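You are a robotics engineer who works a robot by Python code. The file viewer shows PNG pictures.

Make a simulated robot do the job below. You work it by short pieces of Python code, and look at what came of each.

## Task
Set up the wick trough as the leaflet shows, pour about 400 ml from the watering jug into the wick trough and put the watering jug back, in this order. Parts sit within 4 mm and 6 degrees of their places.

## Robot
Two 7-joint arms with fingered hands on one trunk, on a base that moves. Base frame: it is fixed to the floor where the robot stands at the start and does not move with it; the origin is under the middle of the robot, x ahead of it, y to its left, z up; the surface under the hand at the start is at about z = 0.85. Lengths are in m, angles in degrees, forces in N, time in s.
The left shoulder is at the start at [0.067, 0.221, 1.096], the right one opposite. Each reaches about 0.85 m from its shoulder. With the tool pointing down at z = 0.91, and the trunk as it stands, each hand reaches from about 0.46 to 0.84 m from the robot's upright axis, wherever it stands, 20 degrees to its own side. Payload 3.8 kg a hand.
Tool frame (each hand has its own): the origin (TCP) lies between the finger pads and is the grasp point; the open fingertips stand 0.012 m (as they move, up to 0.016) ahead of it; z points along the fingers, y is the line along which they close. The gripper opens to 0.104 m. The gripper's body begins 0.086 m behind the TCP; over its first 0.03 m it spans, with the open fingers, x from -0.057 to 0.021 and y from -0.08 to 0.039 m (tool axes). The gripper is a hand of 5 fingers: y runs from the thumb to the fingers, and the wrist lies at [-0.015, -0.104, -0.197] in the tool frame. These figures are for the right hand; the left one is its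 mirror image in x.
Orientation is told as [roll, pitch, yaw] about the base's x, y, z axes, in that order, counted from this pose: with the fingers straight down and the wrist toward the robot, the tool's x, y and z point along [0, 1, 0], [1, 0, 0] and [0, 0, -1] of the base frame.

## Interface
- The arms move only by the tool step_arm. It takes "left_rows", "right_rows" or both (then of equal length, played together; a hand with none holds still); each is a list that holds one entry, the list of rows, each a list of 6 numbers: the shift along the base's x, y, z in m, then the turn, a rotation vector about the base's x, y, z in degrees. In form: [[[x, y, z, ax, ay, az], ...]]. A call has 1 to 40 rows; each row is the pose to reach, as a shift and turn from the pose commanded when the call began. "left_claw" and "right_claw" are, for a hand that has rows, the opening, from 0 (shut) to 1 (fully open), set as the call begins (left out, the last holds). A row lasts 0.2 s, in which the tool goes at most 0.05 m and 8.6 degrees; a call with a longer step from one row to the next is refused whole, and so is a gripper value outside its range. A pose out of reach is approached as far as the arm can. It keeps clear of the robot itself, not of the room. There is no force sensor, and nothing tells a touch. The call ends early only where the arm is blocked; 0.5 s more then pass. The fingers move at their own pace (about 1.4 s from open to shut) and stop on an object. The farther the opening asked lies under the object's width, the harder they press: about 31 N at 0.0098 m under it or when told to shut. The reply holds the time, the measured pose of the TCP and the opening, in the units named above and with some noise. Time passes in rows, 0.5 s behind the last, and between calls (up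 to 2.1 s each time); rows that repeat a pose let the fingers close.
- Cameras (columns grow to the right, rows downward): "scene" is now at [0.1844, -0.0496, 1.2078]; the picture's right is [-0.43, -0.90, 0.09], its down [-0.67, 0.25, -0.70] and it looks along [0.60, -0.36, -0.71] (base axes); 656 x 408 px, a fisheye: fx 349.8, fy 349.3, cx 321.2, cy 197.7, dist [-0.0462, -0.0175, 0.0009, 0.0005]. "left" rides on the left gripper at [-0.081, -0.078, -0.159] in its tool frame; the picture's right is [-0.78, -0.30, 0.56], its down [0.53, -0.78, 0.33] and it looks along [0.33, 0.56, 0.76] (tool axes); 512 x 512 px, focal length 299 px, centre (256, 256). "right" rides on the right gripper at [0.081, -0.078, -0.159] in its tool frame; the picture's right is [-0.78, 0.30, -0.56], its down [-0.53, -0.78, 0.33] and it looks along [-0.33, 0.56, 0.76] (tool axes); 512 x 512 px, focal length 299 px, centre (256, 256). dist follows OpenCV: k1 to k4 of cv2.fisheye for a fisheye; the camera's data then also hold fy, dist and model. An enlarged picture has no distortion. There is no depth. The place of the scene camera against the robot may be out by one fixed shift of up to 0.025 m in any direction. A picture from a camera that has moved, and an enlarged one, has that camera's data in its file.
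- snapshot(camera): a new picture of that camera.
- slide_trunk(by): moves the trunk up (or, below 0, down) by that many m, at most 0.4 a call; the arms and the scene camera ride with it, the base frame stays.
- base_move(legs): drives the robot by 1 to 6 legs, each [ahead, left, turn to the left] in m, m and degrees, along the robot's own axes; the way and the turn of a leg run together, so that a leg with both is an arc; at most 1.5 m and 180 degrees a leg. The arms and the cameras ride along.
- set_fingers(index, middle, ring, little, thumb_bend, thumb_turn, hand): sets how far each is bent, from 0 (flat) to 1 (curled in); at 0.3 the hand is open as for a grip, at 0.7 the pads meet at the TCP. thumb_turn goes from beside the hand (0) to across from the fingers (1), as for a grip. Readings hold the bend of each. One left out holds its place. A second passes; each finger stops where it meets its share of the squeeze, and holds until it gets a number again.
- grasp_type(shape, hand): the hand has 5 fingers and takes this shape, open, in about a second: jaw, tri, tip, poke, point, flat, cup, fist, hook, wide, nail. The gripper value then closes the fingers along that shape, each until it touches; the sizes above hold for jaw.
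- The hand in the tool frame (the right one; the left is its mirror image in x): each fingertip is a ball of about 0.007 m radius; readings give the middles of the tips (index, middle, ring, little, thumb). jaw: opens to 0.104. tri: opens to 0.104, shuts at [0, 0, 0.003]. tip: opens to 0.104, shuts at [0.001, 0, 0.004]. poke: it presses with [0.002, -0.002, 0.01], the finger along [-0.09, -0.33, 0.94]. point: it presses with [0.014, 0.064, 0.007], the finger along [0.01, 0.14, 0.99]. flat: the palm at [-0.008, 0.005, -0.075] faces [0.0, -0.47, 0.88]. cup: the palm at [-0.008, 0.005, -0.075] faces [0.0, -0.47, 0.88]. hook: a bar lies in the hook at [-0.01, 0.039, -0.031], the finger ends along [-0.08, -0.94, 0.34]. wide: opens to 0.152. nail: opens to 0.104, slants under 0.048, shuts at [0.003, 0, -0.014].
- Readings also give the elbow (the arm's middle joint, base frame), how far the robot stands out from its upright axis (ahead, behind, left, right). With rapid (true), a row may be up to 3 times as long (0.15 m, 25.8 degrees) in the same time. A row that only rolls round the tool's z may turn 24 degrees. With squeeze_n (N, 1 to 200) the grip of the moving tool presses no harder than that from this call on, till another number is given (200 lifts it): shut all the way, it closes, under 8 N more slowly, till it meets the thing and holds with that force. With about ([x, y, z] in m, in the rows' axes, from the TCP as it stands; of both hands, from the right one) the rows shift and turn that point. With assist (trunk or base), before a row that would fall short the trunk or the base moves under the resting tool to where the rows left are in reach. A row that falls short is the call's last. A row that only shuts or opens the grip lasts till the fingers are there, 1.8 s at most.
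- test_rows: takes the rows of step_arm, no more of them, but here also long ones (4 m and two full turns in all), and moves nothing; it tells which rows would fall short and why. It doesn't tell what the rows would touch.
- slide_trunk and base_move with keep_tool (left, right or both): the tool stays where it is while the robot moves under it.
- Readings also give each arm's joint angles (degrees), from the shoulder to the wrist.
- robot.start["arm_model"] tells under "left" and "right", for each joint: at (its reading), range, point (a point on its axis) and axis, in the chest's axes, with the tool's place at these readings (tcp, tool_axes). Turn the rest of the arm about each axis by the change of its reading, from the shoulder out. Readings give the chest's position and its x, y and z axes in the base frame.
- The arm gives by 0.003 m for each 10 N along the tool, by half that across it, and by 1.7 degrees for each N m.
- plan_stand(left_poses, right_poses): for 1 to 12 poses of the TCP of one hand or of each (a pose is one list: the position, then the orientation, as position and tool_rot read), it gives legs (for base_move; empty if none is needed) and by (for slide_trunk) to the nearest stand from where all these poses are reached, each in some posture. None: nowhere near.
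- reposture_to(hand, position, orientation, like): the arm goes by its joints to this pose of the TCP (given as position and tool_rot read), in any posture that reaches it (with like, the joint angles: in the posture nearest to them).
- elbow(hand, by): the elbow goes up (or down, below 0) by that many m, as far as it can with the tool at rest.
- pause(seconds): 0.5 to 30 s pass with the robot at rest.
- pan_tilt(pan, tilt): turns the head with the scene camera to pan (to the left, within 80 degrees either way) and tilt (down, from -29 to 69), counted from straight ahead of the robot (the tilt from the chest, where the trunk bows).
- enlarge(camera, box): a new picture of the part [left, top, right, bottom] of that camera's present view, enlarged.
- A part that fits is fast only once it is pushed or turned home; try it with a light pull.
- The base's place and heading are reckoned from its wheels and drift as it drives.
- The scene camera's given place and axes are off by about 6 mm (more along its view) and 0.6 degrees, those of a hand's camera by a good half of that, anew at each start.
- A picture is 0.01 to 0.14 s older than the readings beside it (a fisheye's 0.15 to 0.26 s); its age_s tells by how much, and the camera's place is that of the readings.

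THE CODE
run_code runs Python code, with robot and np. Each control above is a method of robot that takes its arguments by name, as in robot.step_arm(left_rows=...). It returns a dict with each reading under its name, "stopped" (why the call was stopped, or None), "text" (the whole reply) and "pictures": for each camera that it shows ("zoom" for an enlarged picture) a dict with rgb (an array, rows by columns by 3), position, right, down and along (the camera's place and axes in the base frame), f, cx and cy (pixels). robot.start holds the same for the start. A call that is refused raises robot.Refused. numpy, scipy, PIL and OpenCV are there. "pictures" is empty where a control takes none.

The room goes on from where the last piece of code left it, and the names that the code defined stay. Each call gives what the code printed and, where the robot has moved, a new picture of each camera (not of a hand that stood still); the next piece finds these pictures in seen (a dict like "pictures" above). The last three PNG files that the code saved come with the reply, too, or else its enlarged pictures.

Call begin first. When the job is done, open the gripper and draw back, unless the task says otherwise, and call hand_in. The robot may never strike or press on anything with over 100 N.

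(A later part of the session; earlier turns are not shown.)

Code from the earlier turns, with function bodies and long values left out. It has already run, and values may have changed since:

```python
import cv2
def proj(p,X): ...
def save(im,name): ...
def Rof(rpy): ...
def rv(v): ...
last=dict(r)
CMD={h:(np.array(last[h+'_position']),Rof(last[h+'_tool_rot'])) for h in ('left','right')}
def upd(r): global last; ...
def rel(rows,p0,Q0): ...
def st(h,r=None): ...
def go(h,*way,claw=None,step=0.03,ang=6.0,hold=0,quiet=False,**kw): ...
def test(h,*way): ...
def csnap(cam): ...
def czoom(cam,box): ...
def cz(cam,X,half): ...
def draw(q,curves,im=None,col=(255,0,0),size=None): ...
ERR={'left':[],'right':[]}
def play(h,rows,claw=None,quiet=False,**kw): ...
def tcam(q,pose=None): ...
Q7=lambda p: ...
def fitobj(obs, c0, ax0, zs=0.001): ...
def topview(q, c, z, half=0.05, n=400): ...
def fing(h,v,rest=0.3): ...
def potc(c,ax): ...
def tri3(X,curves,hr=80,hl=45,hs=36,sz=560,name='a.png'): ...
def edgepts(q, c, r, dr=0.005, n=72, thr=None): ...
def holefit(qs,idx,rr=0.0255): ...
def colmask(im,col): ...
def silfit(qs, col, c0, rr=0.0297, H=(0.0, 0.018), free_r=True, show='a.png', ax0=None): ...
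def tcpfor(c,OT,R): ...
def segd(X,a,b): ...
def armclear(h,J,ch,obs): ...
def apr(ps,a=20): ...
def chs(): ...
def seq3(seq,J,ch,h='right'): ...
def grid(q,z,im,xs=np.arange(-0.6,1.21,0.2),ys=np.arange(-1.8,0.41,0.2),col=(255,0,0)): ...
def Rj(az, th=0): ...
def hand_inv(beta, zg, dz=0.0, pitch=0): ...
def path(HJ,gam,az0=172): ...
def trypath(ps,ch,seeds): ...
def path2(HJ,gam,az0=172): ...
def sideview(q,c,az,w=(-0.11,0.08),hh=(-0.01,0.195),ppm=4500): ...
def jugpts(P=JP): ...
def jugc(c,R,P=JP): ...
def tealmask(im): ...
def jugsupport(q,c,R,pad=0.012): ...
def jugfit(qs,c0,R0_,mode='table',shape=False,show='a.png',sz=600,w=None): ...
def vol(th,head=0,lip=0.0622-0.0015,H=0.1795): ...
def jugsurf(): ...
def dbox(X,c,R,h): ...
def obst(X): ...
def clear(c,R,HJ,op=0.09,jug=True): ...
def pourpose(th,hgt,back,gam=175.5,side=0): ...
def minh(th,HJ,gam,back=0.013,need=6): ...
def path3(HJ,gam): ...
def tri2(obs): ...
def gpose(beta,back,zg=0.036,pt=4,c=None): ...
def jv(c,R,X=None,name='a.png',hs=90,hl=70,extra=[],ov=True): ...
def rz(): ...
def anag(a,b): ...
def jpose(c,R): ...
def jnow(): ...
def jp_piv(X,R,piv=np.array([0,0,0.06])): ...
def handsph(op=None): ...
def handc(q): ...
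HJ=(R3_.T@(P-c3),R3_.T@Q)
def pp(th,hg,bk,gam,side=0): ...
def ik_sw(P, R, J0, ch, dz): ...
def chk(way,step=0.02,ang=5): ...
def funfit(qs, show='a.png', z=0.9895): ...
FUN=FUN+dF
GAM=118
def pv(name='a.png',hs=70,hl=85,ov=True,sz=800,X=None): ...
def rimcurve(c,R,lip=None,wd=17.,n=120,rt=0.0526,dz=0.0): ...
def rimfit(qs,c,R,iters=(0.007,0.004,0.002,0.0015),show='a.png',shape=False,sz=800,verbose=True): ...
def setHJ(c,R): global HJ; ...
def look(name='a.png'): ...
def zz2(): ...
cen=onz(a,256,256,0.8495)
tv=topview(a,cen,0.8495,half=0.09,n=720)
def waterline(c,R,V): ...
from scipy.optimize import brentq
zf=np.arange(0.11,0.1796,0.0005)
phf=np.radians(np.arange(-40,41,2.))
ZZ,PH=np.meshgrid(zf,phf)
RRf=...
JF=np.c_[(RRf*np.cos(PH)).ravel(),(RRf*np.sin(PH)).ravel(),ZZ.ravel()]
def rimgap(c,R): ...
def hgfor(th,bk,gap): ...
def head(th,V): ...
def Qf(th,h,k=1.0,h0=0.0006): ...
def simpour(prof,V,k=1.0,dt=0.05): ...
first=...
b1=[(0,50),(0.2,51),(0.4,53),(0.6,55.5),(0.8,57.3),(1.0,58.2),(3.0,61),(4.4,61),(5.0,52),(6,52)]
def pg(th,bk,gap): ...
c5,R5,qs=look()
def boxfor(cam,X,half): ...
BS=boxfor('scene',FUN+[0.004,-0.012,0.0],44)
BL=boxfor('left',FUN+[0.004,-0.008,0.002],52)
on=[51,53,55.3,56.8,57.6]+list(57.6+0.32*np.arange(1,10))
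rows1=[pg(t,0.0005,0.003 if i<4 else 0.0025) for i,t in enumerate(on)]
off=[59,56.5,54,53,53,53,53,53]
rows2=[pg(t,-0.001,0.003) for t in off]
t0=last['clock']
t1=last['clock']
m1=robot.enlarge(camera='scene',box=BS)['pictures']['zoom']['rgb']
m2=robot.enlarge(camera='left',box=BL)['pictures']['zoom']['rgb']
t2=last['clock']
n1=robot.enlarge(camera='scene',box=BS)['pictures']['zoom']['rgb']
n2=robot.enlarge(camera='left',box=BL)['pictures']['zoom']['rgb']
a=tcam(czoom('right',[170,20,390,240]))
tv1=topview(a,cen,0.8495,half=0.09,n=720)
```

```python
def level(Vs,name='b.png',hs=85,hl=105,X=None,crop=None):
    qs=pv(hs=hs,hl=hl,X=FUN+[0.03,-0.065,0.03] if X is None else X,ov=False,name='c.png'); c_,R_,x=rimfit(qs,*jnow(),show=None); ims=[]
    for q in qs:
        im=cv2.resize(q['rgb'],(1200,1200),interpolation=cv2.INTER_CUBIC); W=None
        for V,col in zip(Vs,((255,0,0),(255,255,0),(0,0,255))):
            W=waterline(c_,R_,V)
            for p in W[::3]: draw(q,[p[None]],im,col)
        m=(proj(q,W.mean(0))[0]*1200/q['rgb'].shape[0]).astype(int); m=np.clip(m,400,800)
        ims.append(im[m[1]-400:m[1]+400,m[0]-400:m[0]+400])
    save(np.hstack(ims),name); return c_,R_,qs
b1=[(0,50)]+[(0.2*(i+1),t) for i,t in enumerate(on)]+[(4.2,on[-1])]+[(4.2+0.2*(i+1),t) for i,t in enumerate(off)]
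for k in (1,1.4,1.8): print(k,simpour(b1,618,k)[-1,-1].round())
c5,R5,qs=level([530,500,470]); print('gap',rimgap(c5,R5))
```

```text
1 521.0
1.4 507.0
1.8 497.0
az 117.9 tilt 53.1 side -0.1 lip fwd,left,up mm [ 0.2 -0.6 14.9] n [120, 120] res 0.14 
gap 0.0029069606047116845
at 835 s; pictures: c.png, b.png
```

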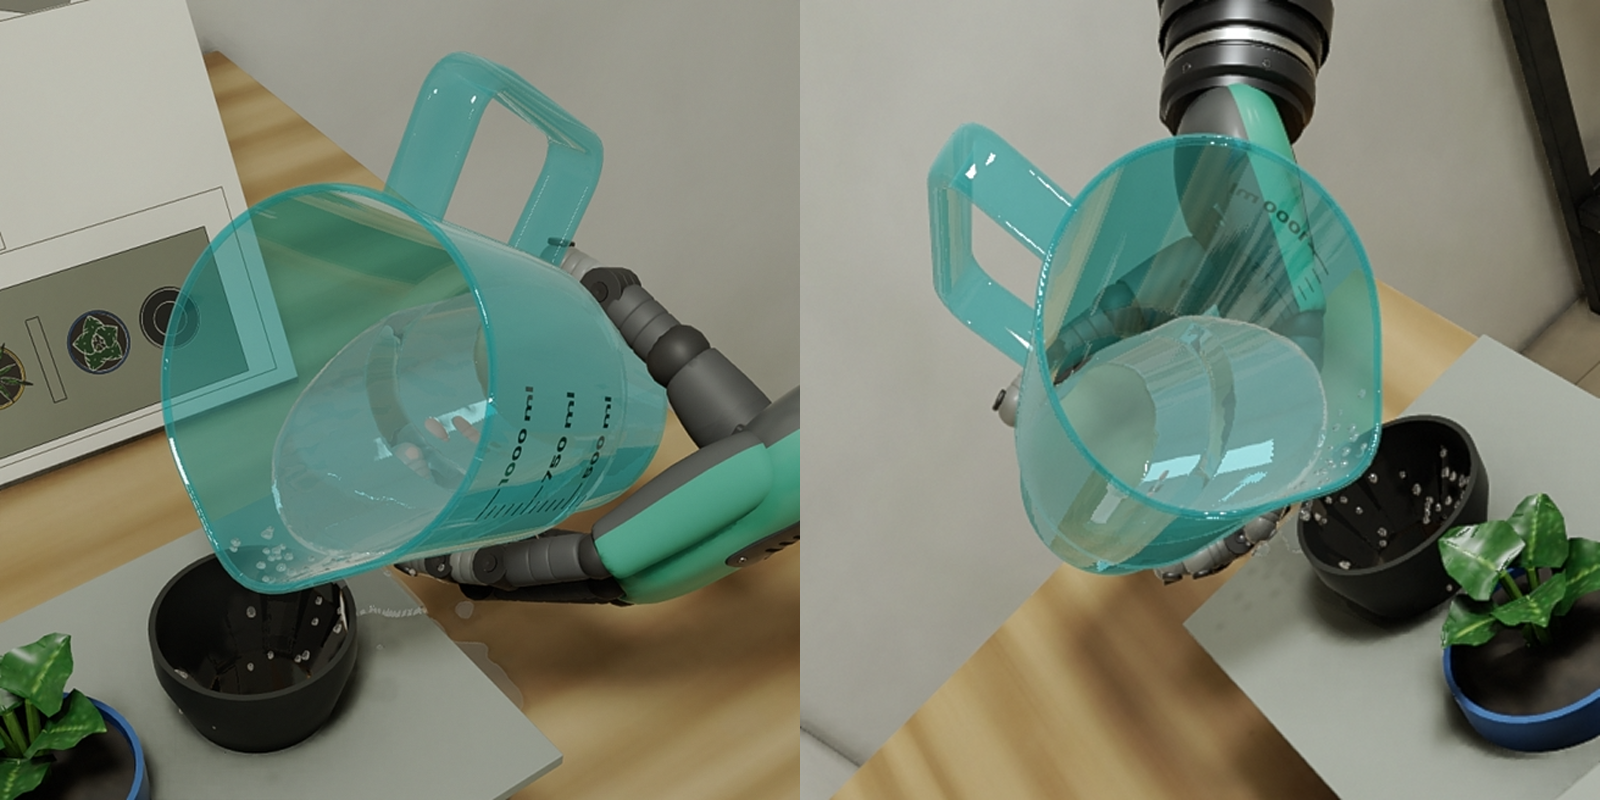

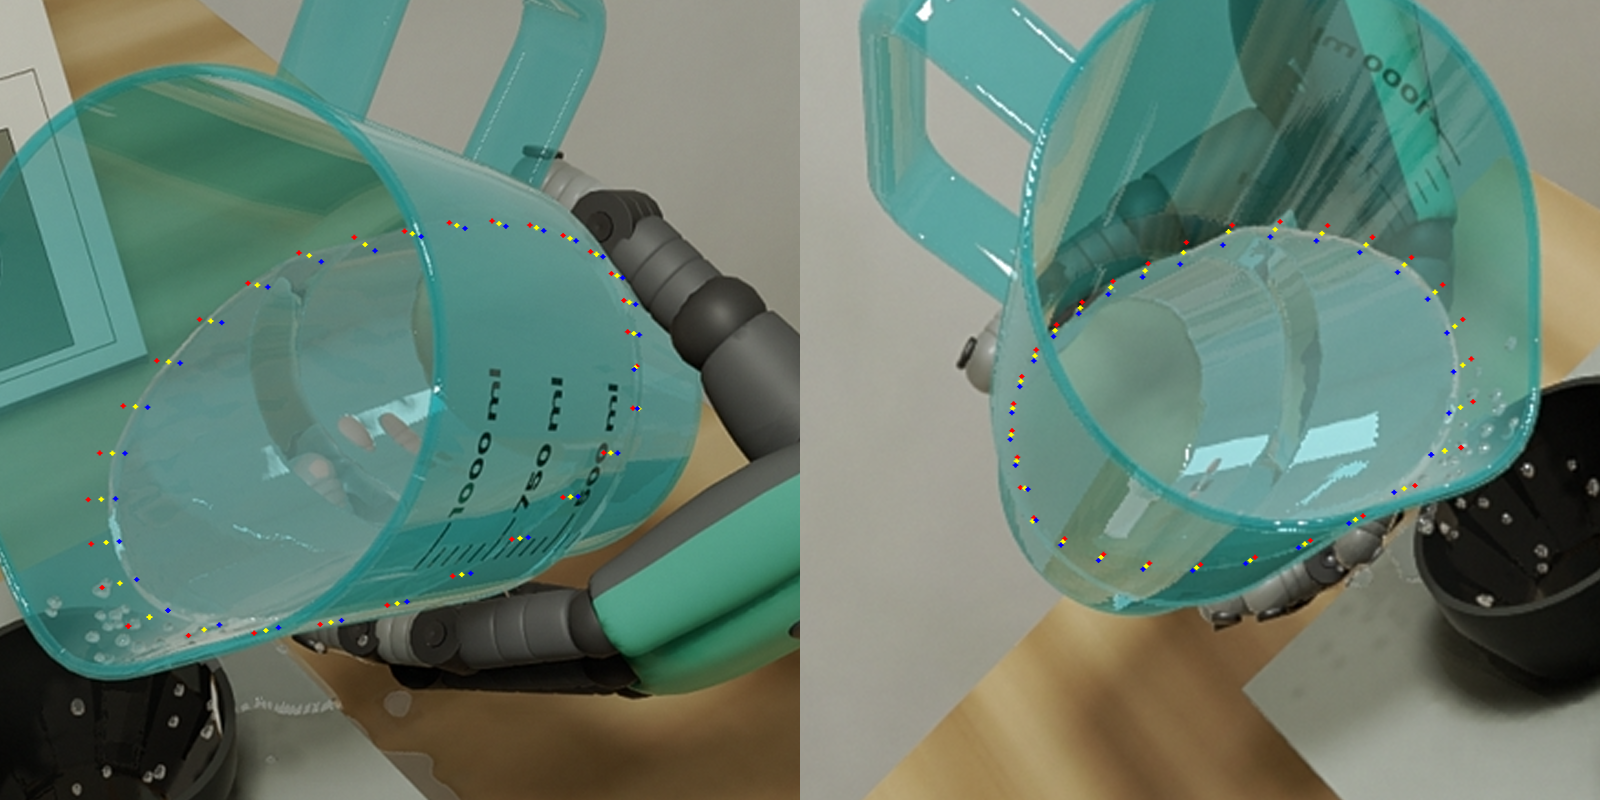

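```python
setHJ(c5,R5)
go('right',pg(53,0.003,0.008),step=0.002,ang=0.5,hold=1,quiet=True)
r=upd(robot.elbow(hand='right',by=-0.06)); st('right')
def pg2(th,bk,gap): return pp(th,max(hgfor(th,bk,gap),0.0065),bk,GAM)
go('right',pg2(55.3,0.002,0.003),step=0.001,ang=0.3,hold=4)
c5,R5,qs=look(); print('gap',rimgap(c5,R5))
def prof2(n,rate=0.32):
    on=[56.3,58.2,60.3,61.7,62.4]+list(62.4+rate*np.arange(1,n+1)); e=on[-1]
    return on,[e-1.6,e-4.2,e-6.8,e-8]
for n in (24,26,28,30):
    on,off=prof2(n); b=[(0,55.3)]+[(0.2*(i+1),t) for i,t in enumerate(on+off)]
    o=[simpour(b,495,k) for k in (1.4,1.75,2.1)]; print(n,round(on[-1],1),[x[-1,-1].round() for x in o],o[1][[25,60,100],2].round(1),o[1][[25,60,100],3].round())
print('prev',simpour(b1,618,1.75)[[22,40,55,68],2:4].round(1))
```

```text
right pos [0.5972, -0.6736, 0.975] rot [-96.0, 53.3, 106.2] w 0.081 err mm [-1.7 -0.8  0.7] J [-15.0, 69.1, 3.2, 115.7, -70.9, 28.2, -9.4] elb [0.1134, -0.8937, 1.1029] stop None t 837.9
right pos [0.5976, -0.6726, 0.9744] rot [-97.2, 55.6, 105.4] w 0.081 err mm [-1.4  0.4  0.6] J [-15.5, 70.2, 2.8, 116.3, -72.8, 26.5, -9.3] elb [0.1158, -0.8954, 1.1105] stop None t 840.7
az 118.3 tilt 55.5 side 0.4 lip fwd,left,up mm [-1.2  0.6 12.3] n [120, 119] res 0.15 
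gap 0.0027151565831175653
24 70.1 [np.float64(299.0), np.float64(287.0), np.float64(277.0)] [7.9 8.4 8.6] [35. 40. 42.]
26 70.7 [np.float64(282.0), np.float64(270.0), np.float64(261.0)] [7.9 8.4 8.6] [35. 40. 42.]
28 71.4 [np.float64(266.0), np.float64(254.0), np.float64(244.0)] [7.9 8.4 8.6] [35. 40. 42.]
30 72.0 [np.float64(249.0), np.float64(237.0), np.float64(228.0)] [7.9 8.4 8.6] [35. 40. 42.]
prev [[ 8.4 41.7]
 [ 8.  37.5]
 [ 8.  36.7]
 [ 6.7 24.6]]
at 841 s; pictures: scene, right, c.png, a.png
```

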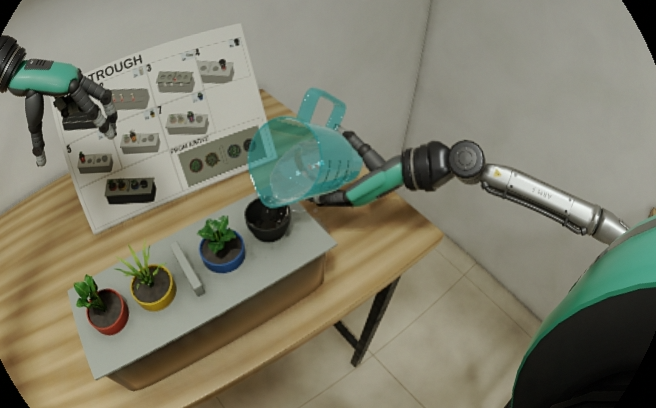

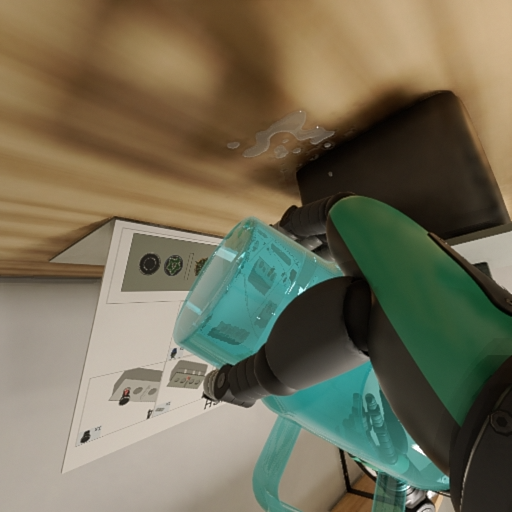

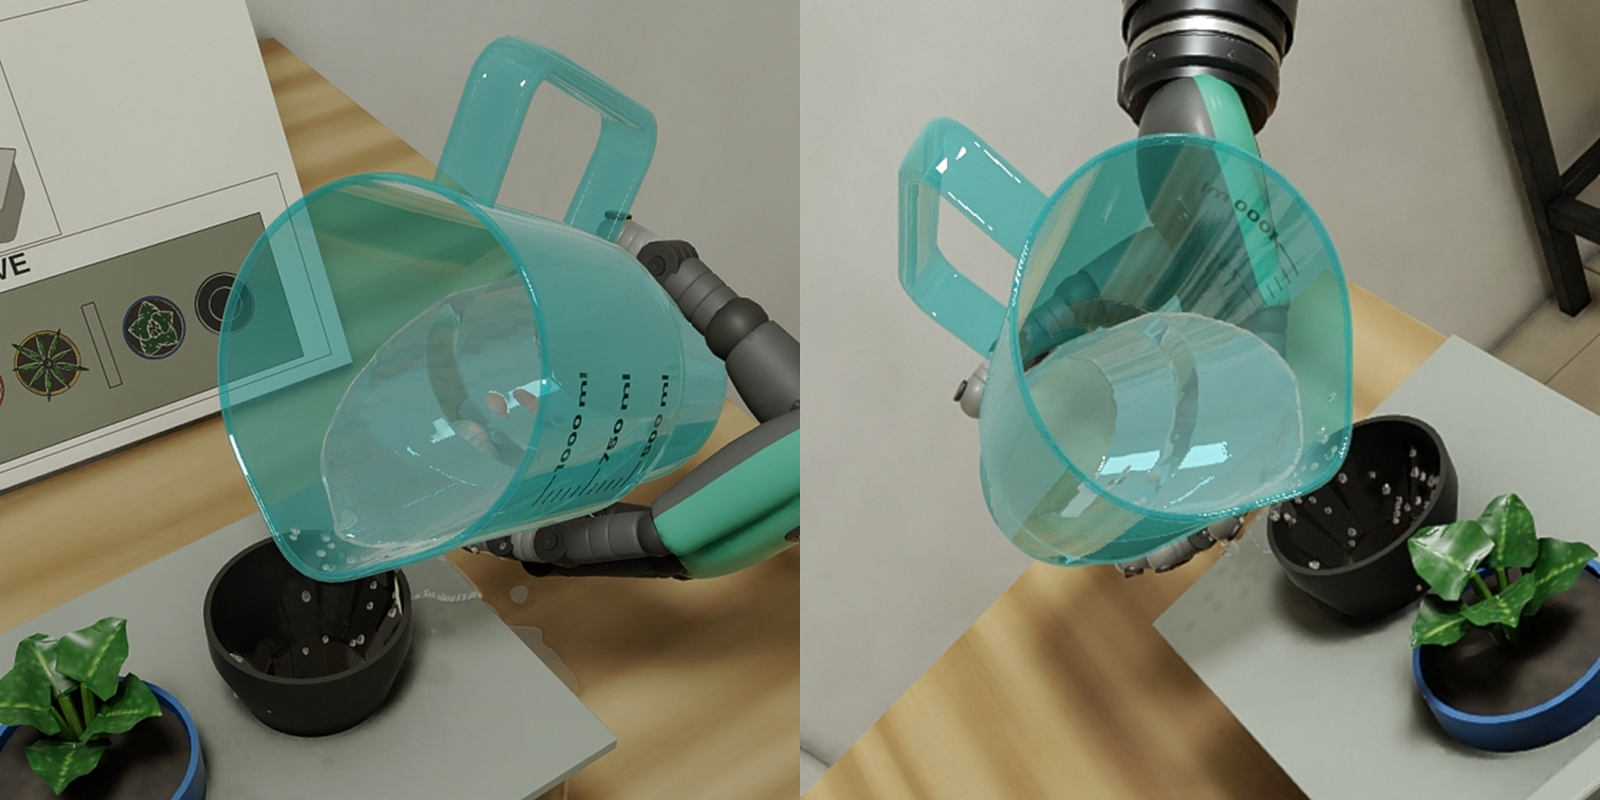

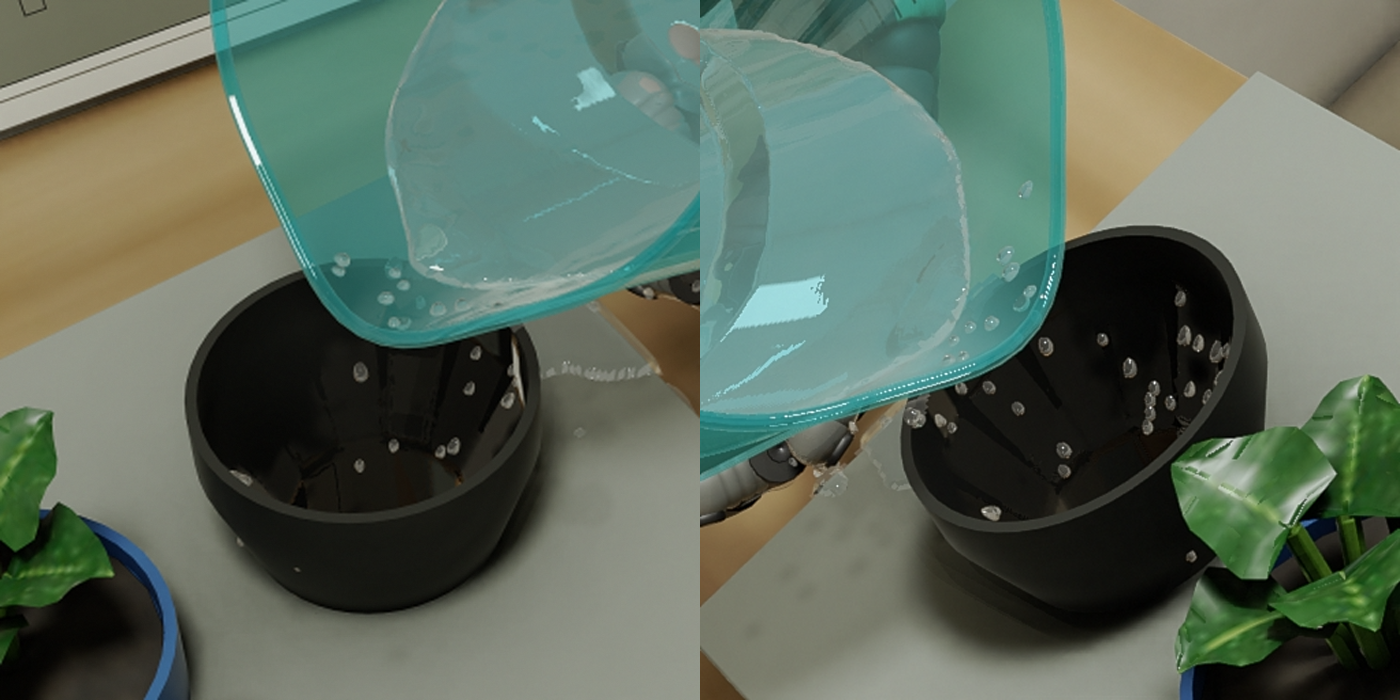

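```python
setHJ(c5,R5)
on=[56.3,58.2,60.2,61.5,62.1]+list(62.1+0.285*np.arange(1,32)); e=on[-1]; off=[e-1.6,e-4.2,e-6.8,e-8]
b=[(0,55.3)]+[(0.2*(i+1),t) for i,t in enumerate(on+off)]
o=[simpour(b,495,k) for k in (1.4,1.75,2.1)]; print(round(e,1),[x[-1,-1].round() for x in o],o[1][[25,60,100,140],3].round())
rows=[pg2(t,[0.002,0.002,0.003][i] if i<3 else 0.004,0.003 if i<4 else 0.0027) for i,t in enumerate(on)]+[pg2(t,bk,0.003) for t,bk in zip(off,(0.003,0.001,0,0))]
r=robot.test_rows(right_rows=[rel(rows,*CMD['right'])]); print(r['text'][:60])
if 'every row' in r['text'] and 245<o[1][-1,-1]<268:
    play('right',rows,None,False)
    upd(robot.pause(seconds=2))
    n1=robot.enlarge(camera='scene',box=BS)['pictures']['zoom']['rgb']; n2=robot.enlarge(camera='left',box=BL)['pictures']['zoom']['rgb']
    c5,R5,qs=level([285,255,225])
    a=tcam(czoom('right',[170,0,390,220])); tv2_=topview(a,cen,0.8495,half=0.09,n=700)
    save(np.hstack([cv2.resize(x,(700,700),interpolation=cv2.INTER_CUBIC) for x in (n1,n2)]+[tv2_]),'a.png')
```

```text
70.9 [np.float64(271.0), np.float64(259.0), np.float64(250.0)] [31. 35. 37. 37.]
every row is in reach
right fingertips at the last pose, as 
right pos [0.5984, -0.6741, 0.9892] rot [-101.1, 62.6, 101.9] w 0.081 err mm [-1.1 -0.1 -1.2] J [-21.7, 77.3, 7.6, 119.8, -78.2, 20.4, -4.8] elb [0.1245, -0.9056, 1.1428] stop None t 849.2
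az 118.1 tilt 62.6 side -0.1 lip fwd,left,up mm [0.2 0.3 9.4] n [116, 116] res 0.14
at 852 s; pictures: scene, right, c.png, b.png
```

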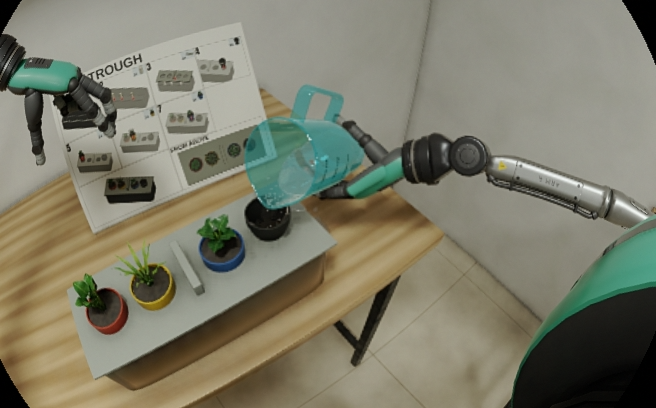

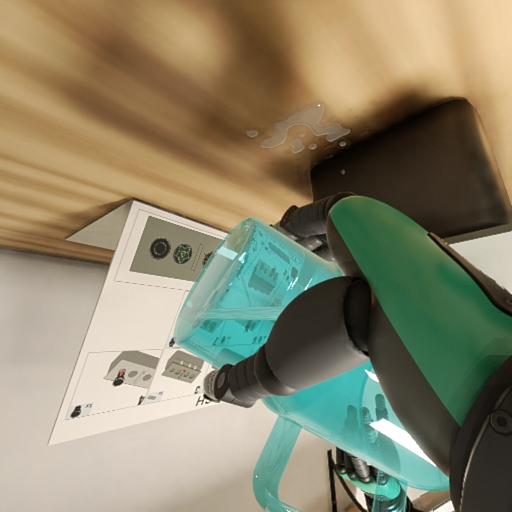

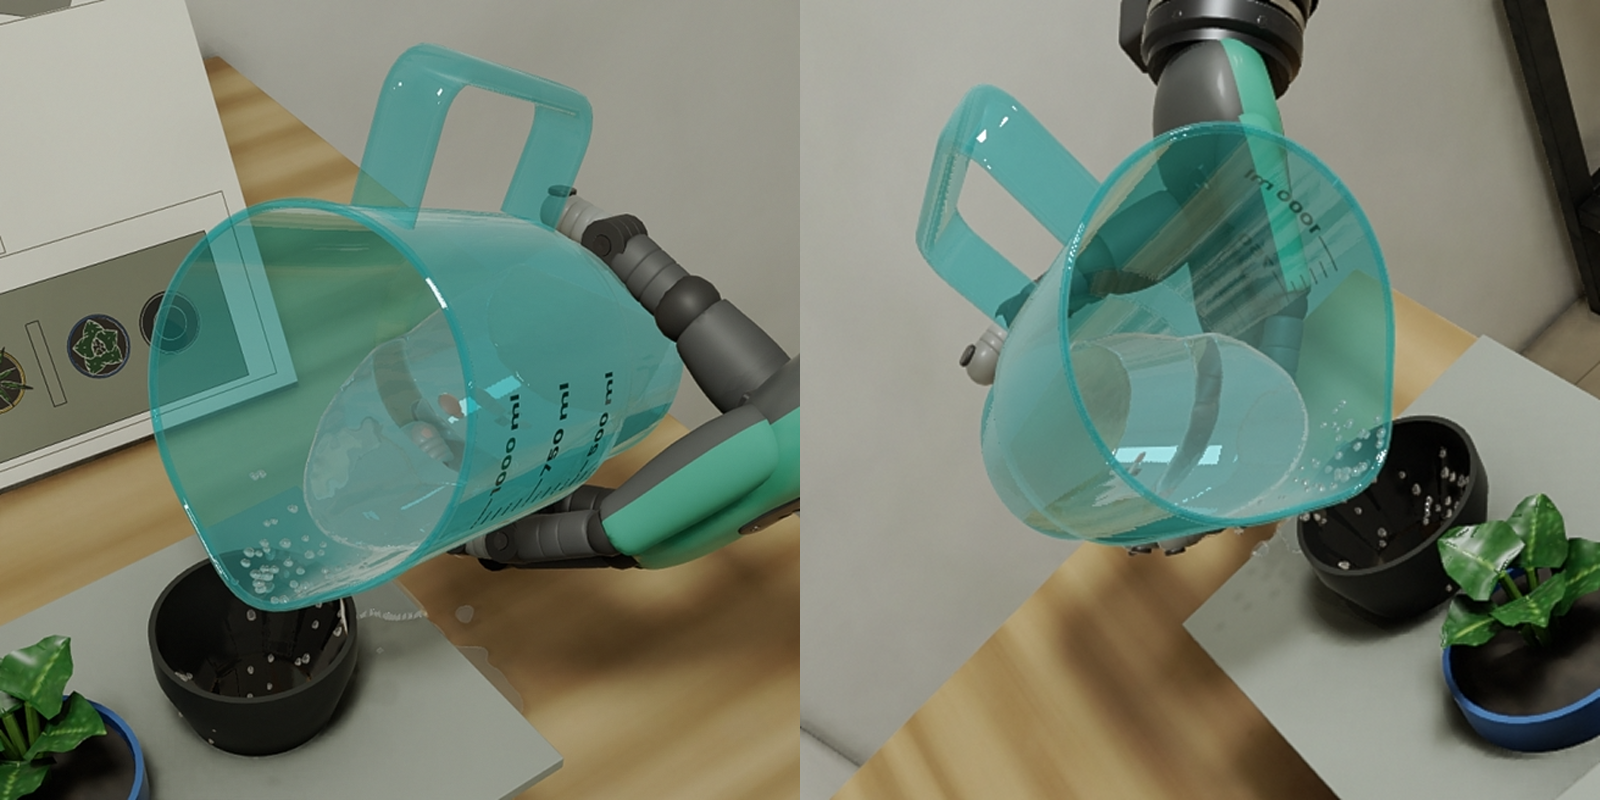

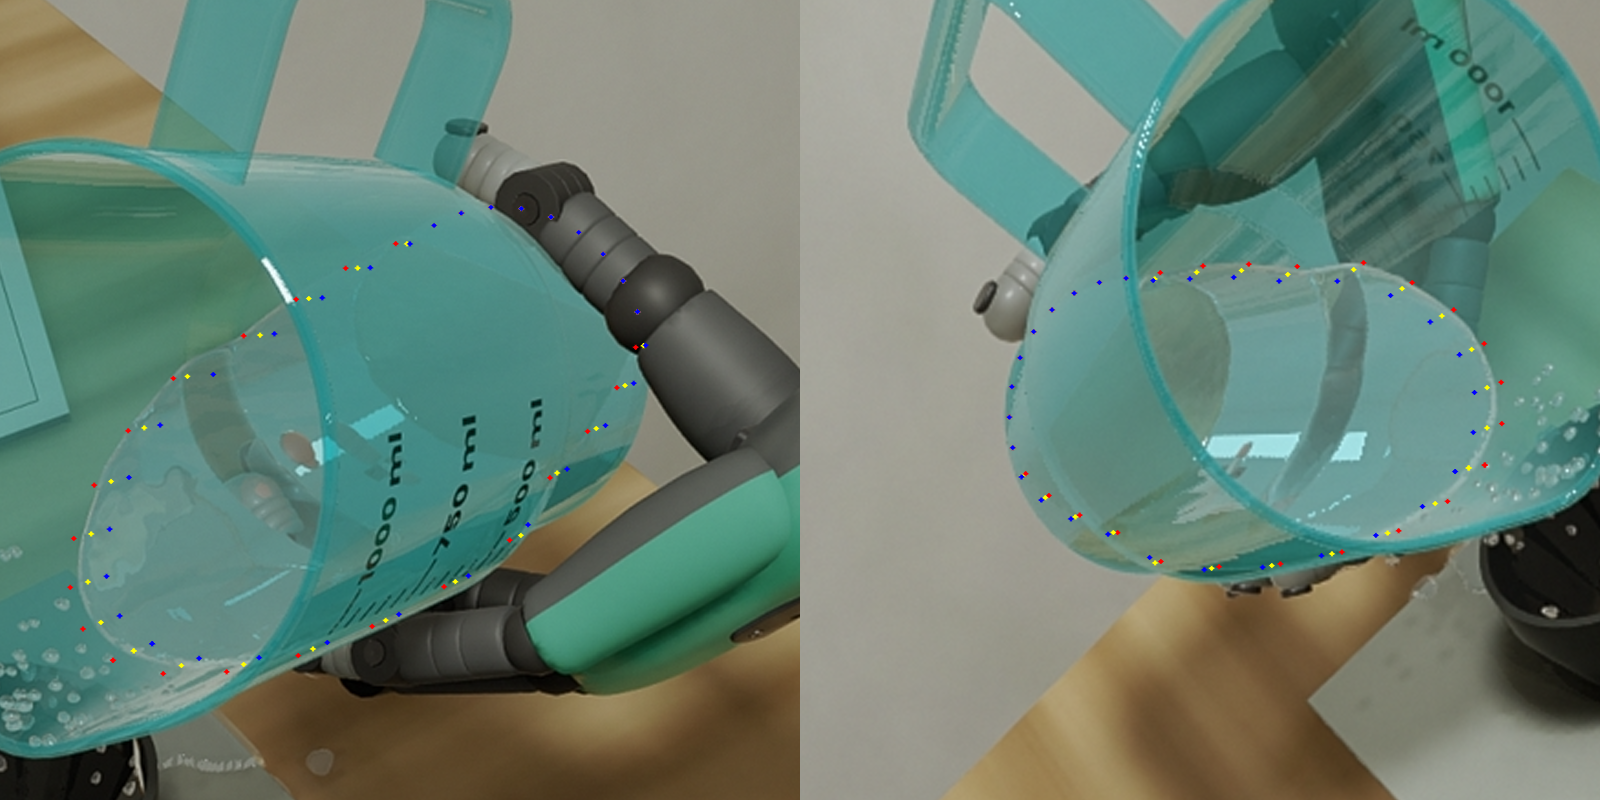

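```python
setHJ(c5,R5)
XU=np.array([0.59,-0.70,0.985])
way=[pp(56,0.02,0.004,GAM),pp(46,0.036,0.016,GAM),pp(34,0.065,0.045,GAM),jp_piv(XU,Rj(126,16)),jp_piv(XU,Rj(134,0))]
print(chk(way,0.008,3)); r=test('right',*way)
if 'every row' in r['text']:
    go('right',*way,step=0.006,ang=2,hold=8)
    wl=[((0.63,-0.34,1.08),rv([-18,0,0])@Rof([0,0,-88]))]
    r=test('left',*wl)
    if 'every row' in r['text']: go('left',*wl,step=0.02,hold=3)
    c,R=jnow()
    qs=[cz('scene',c+R@[0,0,0.1],72),tcam(cz('left',c+R@[0,0,0.1],95))]
    c6,R6,x=rimfit(qs,c,R)
    zs=[cz('scene',c+R@[0,0,0.06],36),tcam(cz('left',c+R@[0,0,0.06],52)),tcam(czoom('right',[160,200,400,440]))]
    ims=[]
    for q in zs:
        im=cv2.resize(q['rgb'],(640,640),interpolation=cv2.INTER_CUBIC)
        for V,col in zip((310,280,250),((255,0,0),(255,255,0),(0,0,255))):
            for p in waterline(c6,R6,V)[::4]: draw(q,[p[None]],im,col)
        ims.append(im)
    save(np.hstack(ims),'b.png')
```

```text
{'lid': (15, 'fing'), 'trough': (21, 'fing'), 'fun': (6, 'jug'), 'blue': (43, 'jug'), 'table': (22, 'cam')}
every row is in reach
right fingertips at the last pose, as now bent (base frame): [[0.577, -0.655, 0.954], [0.579, -0.654, 0.971], [0.573, -0.651, 0.987], [0.551, -0.656, 1.004], [0.631, -0.727, 0.96]]
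right pos [0.6004, -0.6922, 0.9616] rot [-86.8, 1.2, 126.6] w 0.0806 err mm [-1.1 -0.2  0.3] J [13.9, 53.5, -10.4, 79.1, -37.7, 76.1, -3.8] elb [0.1797, -0.8512, 1.0407] stop None t 860.4
every row is in reach
left fingertips at the last pose, as now bent (base frame): [[0.623, -0.395, 1.093], [0.64, -0.394, 1.093], [0.654, -0.316, 1.129], [0.665, -0.312, 1.136], [0.628, -0.285, 1.06]]
left pos [0.6305, -0.3394, 1.0791] rot [-0.4, -18.0, -87.9] w 0.0964 err mm [ 0.5  0.6 -0.9] J [79.1, 38.5, -62.3, 78.6, 118.1, -70.8, -54.5] elb [0.3619, -0.0182, 1.1599] stop None t 861.7
az 134.2 tilt -0.2 side 0.8 lip fwd,left,up mm [-112.    22.1  114.2] n [119, 101] res 0.14
at 862 s; pictures: scene, right, left, a.png, b.png
```

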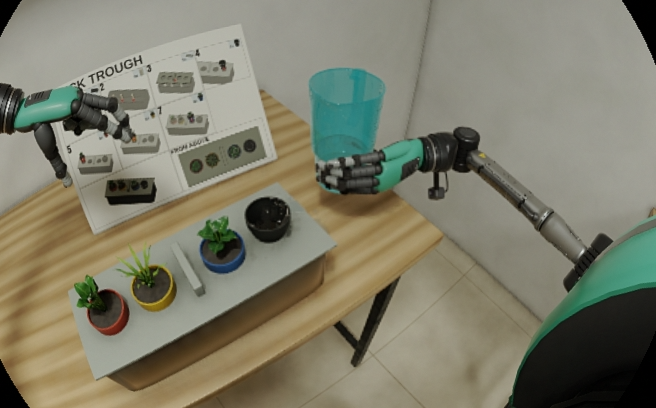

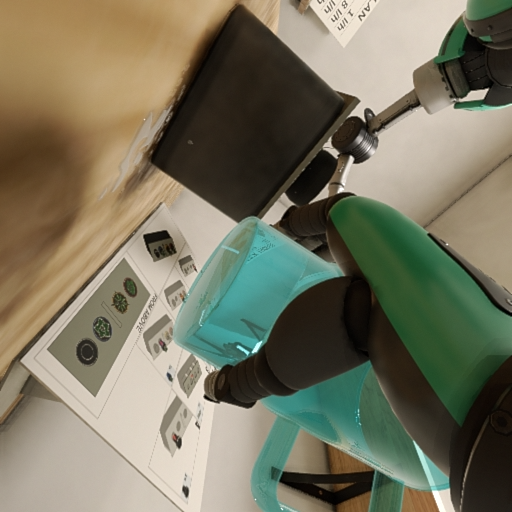

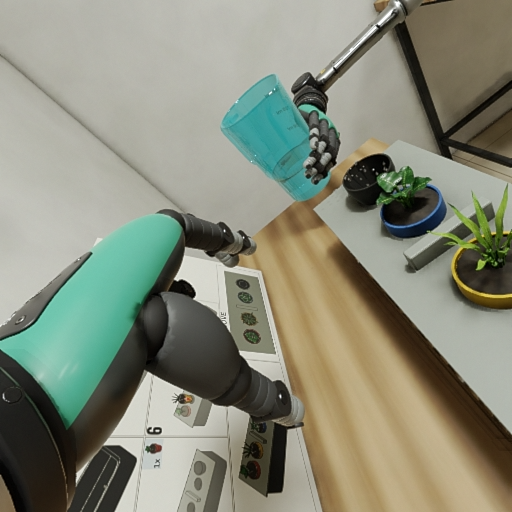

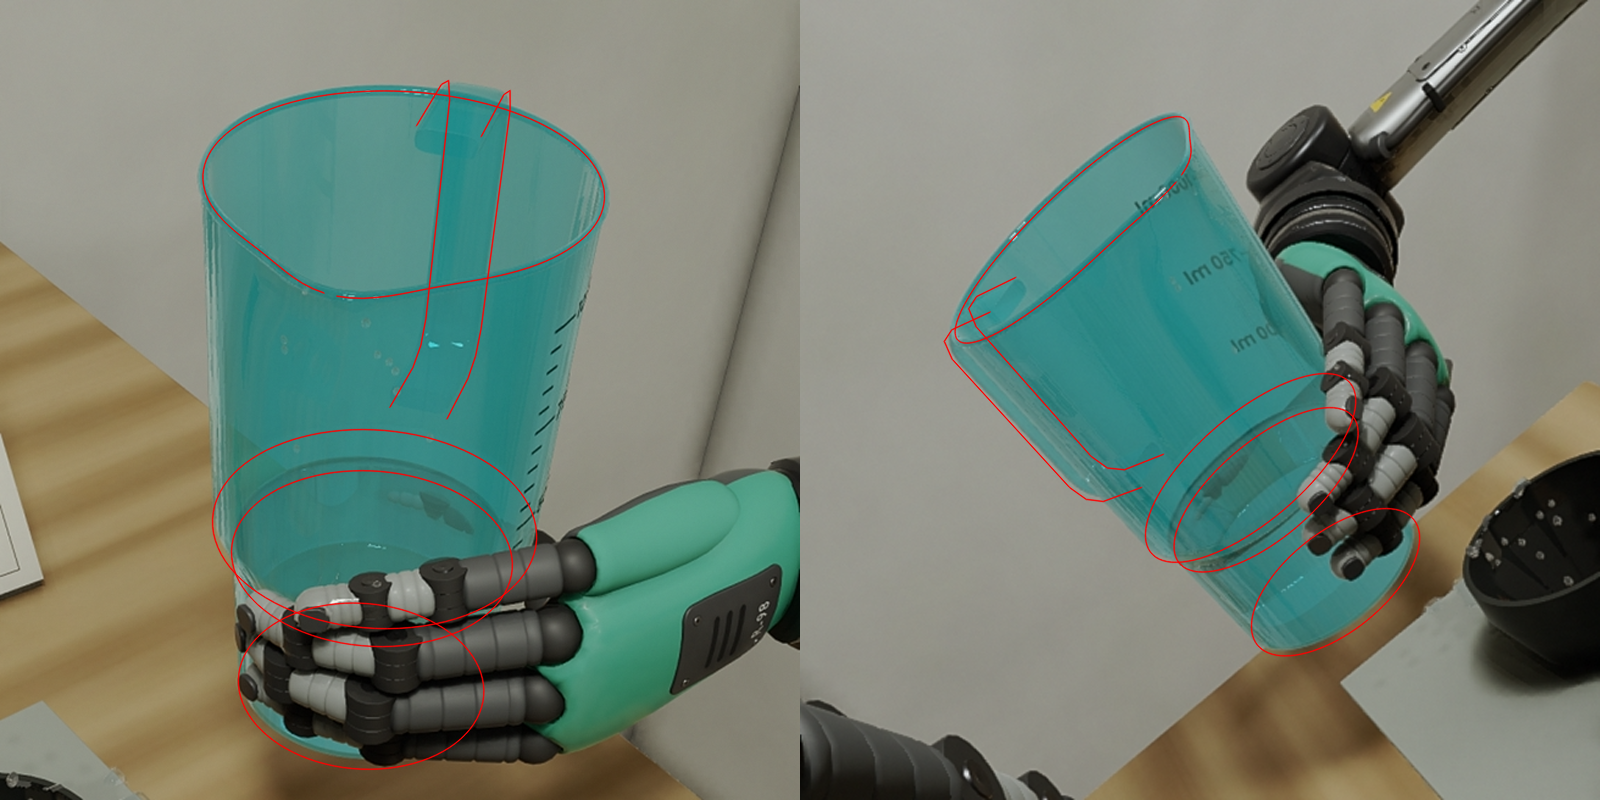

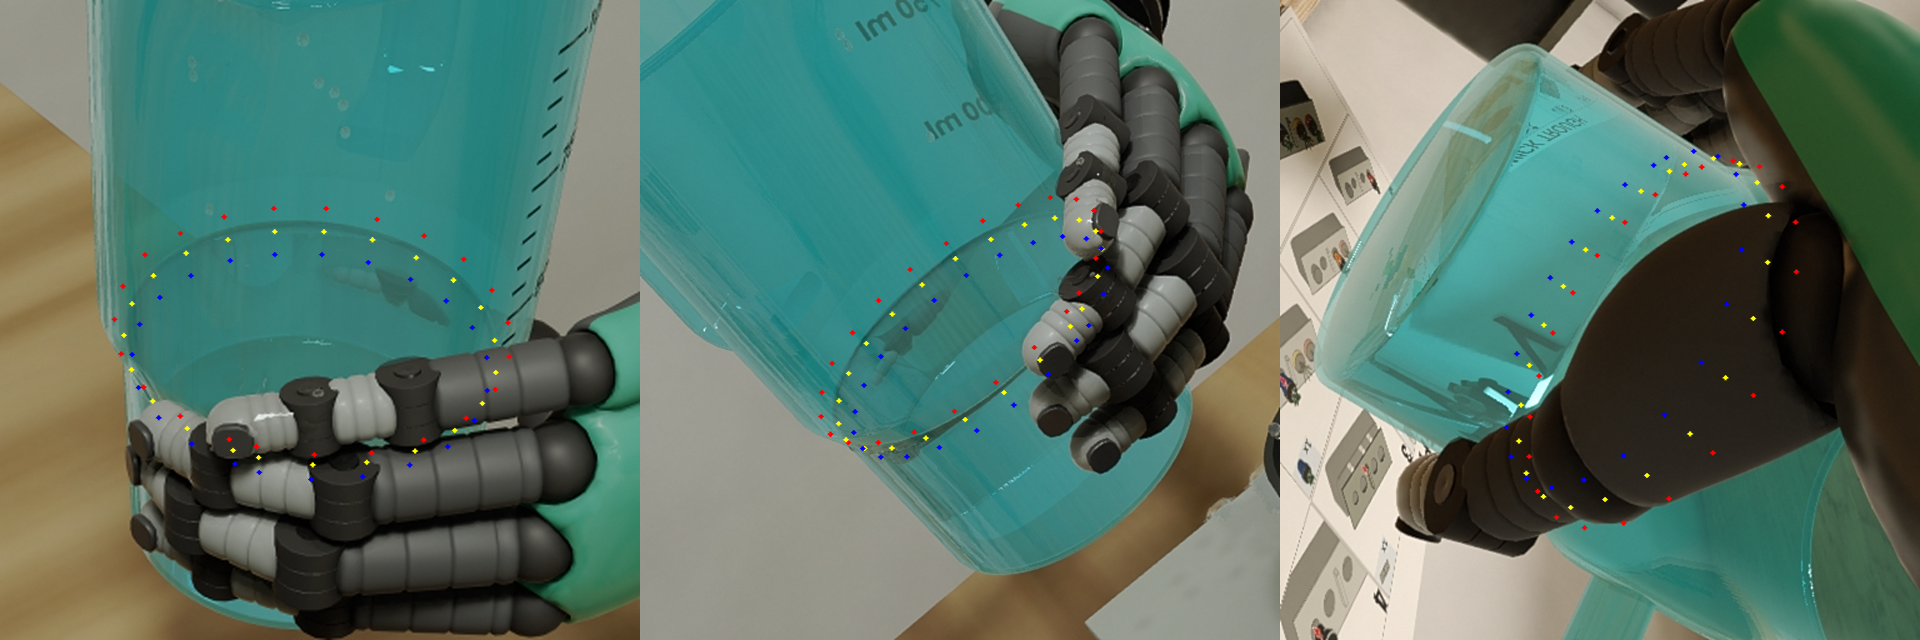

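```python
wl=[((0.63,-0.32,1.11),[0,0,-88])]; go('left',*wl,step=0.02,hold=1)
way=[jp_piv(XU,Rj(126,16)),pp(34,0.065,0.045,GAM),pp(46,0.036,0.016,GAM),pp(56,0.022,0.005,GAM),pp(60,0.017,0.003,GAM)]
print(chk(way,0.008,3)); r=test('right',*way)
if 'every row' in r['text']:
    go('right',*way,step=0.006,ang=1.6,hold=3)
    if abs(last['right_joint angles'][5])<20: upd(robot.elbow(hand='right',by=-0.05)); st('right')
    F=[cz('scene',FUN,42),tcam(cz('left',FUN,50))]
    c5,R5,qs=look(); print('gap',rimgap(c5,R5)); setHJ(c5,R5)
for n in (3,4,5,6):
    on=[64.6,66.6,68.6,69.8]+list(70.3+0.28*np.arange(n)); e=on[-1]; off=[e-1.6,e-4.2,e-6.8,e-8]
    b=np.array([(0,63.5)]+[(0.2*(i+1),t) for i,t in enumerate(on+off)])
    print(n,[round(288-simpour(b-[0,d],288,k,0.02)[-1,-1]) for k,d in ((1.75,1.2),(1.4,0.7),(1.1,0.3))])
```

```text
left pos [0.6297, -0.3185, 1.1099] rot [-0.2, 0.0, -87.9] w 0.0964 err mm [-0.3  1.5 -0.1] J [91.0, 34.0, -68.0, 75.2, 108.9, -83.0, -45.7] elb [0.3818, -0.0389, 1.2036] stop None t 863.0
{'table': (26, 'cam'), 'lid': (16, 'fing'), 'trough': (22, 'fing'), 'fun': (10, 'jug'), 'blue': (46, 'jug')}
every row is in reach
right fingertips at the last pose, as now bent (base frame): [[0.601, -0.659, 0.95], [0.596, -0.645, 0.959], [0.586, -0.631, 0.961], [0.559, -0.623, 0.959], [0.61, -0.7, 1.031]]
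right pos [0.6, -0.6774, 0.9925] rot [-99.5, 60.2, 103.1] w 0.0807 err mm [-0.9 -1.1  1.6] J [-20.0, 77.4, 6.1, 118.6, -73.4, 21.1, -7.2] elb [0.1237, -0.9099, 1.1431] stop None t 872.9
az 118.3 tilt 60.2 side 0.2 lip fwd,left,up mm [-3.7 -0.2 17.3] n [120, 119] res 0.09 
gap 0.010832012426154482
3 [16, 18, 18]
4 [21, 23, 23]
5 [26, 28, 28]
6 [31, 34, 33]
at 873 s; pictures: scene, right, left, c.png, a.png
```

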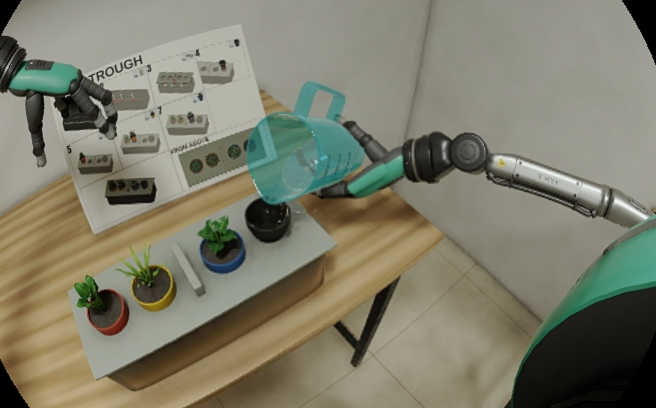

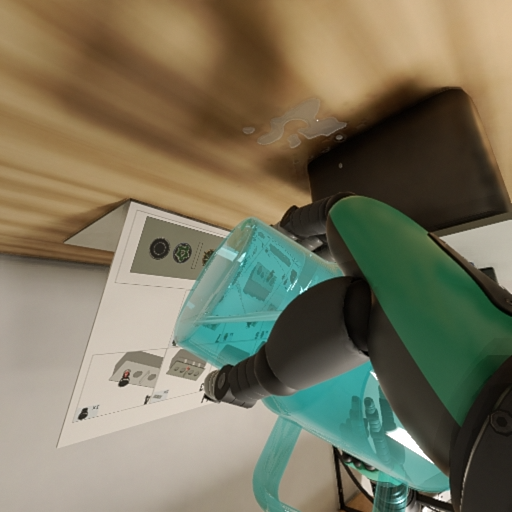

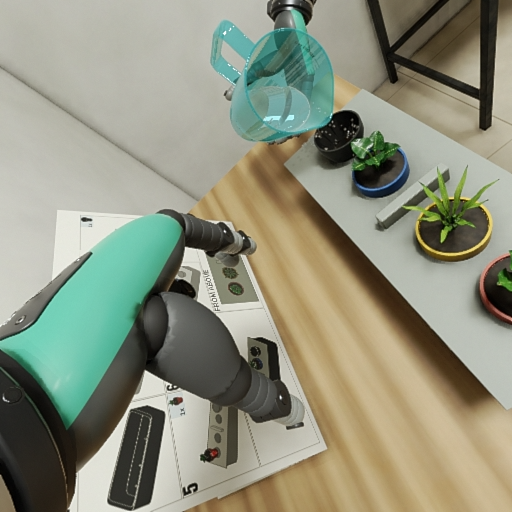

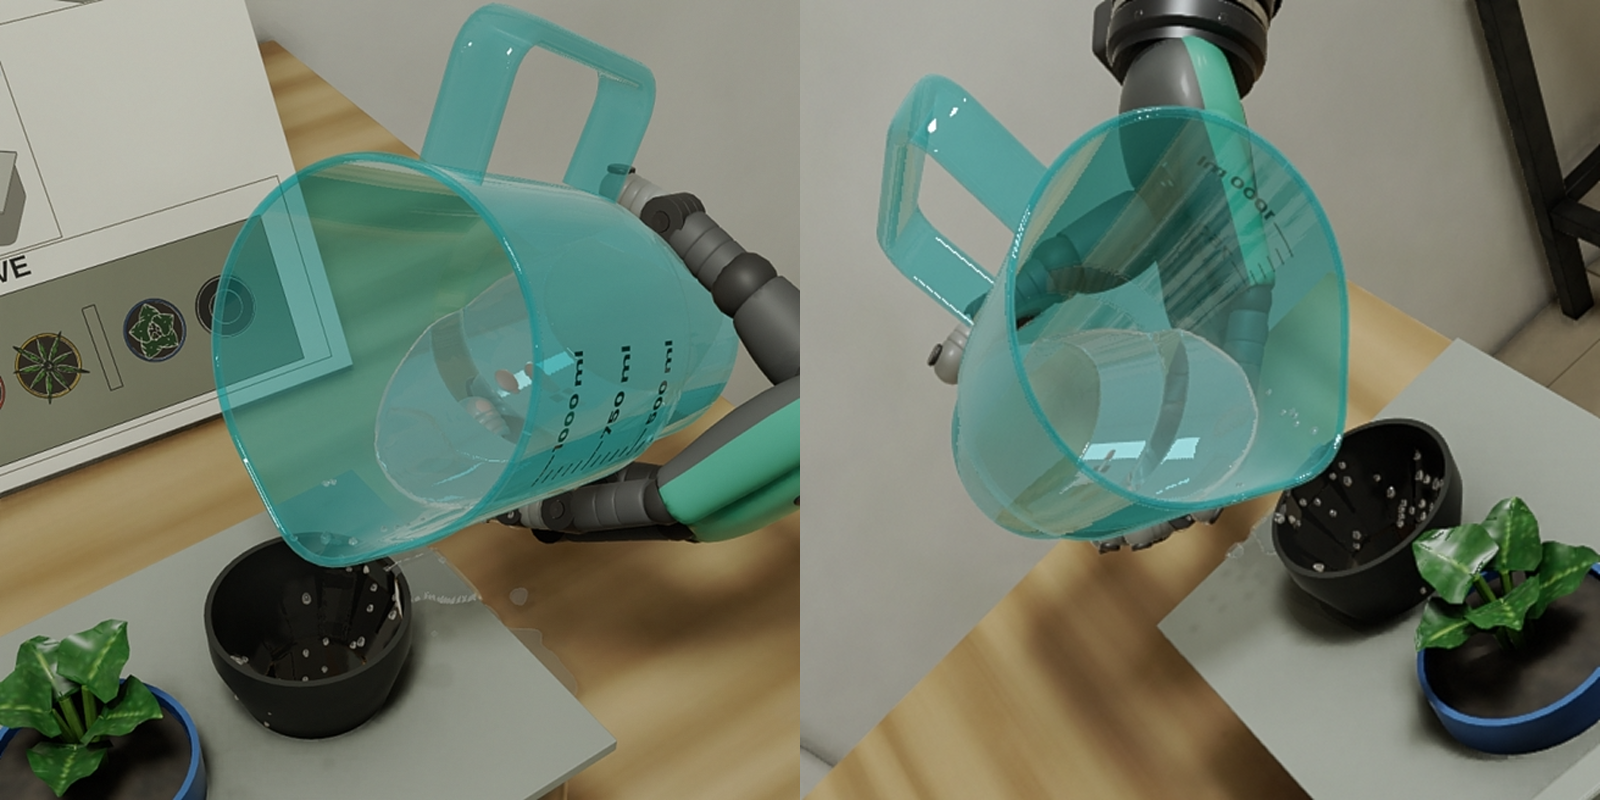

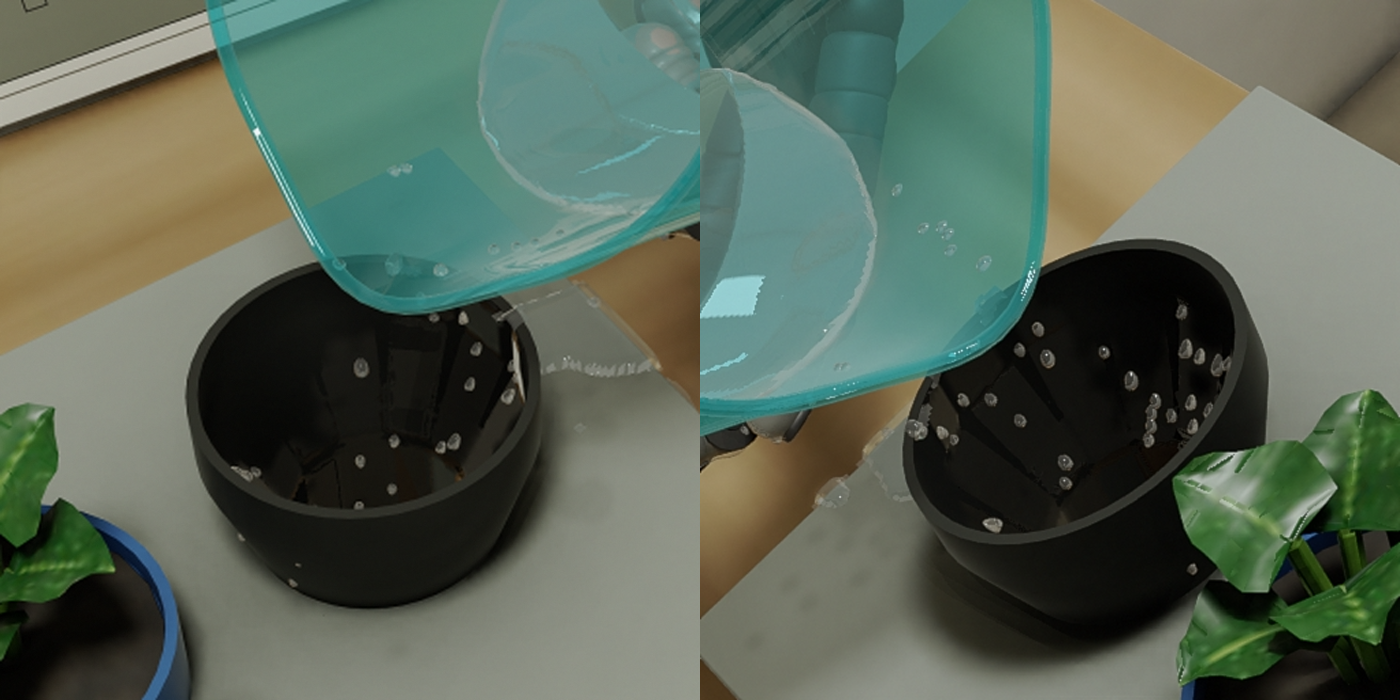

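```python
F=[cz('scene',FUN,42),tcam(cz('left',FUN,50))]
def funtop(q):
    # near half of the rim is hidden by nothing: use the funnel's dark outline on the lower left
    return None
# re-centre the left camera on the known funnel: compare with the reference picture taken before
CMD['left']=(CMD['left'][0]+np.median(np.array(ERR['left'][-1:]),0)[:3],CMD['left'][1])
go('right',pg2(63.5,0.003,0.004),step=0.001,ang=0.35,hold=4)
c5,R5,qs=look(); g=rimgap(c5,R5); print('gap',g); setHJ(c5,R5)
n=7; on=[64.6,66.6,68.6,69.8]+list(70.3+0.28*np.arange(n)); e=on[-1]; off=[e-1.6,e-4.2,e-6.8,e-8.5]
rows=[pg2(t,0.003,0.003) for t in on]+[pg2(t,bk,0.003) for t,bk in zip(off,(0.002,0.0,-0.001,-0.001))]
if 0.0015<g<0.007:
    play('right',rows,None,False)
    upd(robot.pause(seconds=4))
    n1=robot.enlarge(camera='scene',box=BS)['pictures']['zoom']['rgb']; n2=robot.enlarge(camera='left',box=BL)['pictures']['zoom']['rgb']
    c5,R5,qs=level([285,255,225])
    a=tcam(czoom('right',[190,20,410,240])); tv2_=topview(a,cen,0.8495,half=0.09,n=700)
    save(np.hstack([cv2.resize(x,(700,700),interpolation=cv2.INTER_CUBIC) for x in (n1,n2)]+[tv2_]),'d.png')
```

```text
right pos [0.5994, -0.6773, 0.9913] rot [-101.9, 63.3, 100.7] w 0.0807 err mm [-0.6 -0.5  0.4] J [-22.5, 79.0, 7.2, 119.5, -76.9, 18.4, -6.0] elb [0.1242, -0.9085, 1.1555] stop None t 876.0
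az 117.3 tilt 62.8 side -1.6 lip fwd,left,up mm [-2.1 -0.9  7.6] n [116, 114] res 0.27 
gap 0.0024547914828498356
right pos [0.5979, -0.6735, 0.9947] rot [-98.7, 64.4, 104.3] w 0.0807 err mm [-1.2  0.2  1.1] J [-25.1, 82.4, 9.7, 120.4, -78.4, 18.1, -2.2] elb [0.1298, -0.9111, 1.168] stop None t 879.3
az 117.6 tilt 63.7 side -0.4 lip fwd,left,up mm [ 1.1 -0.8  9. ] n [114, 114] res 0.27
at 884 s; pictures: scene, right, a.png, c.png, b.png
```

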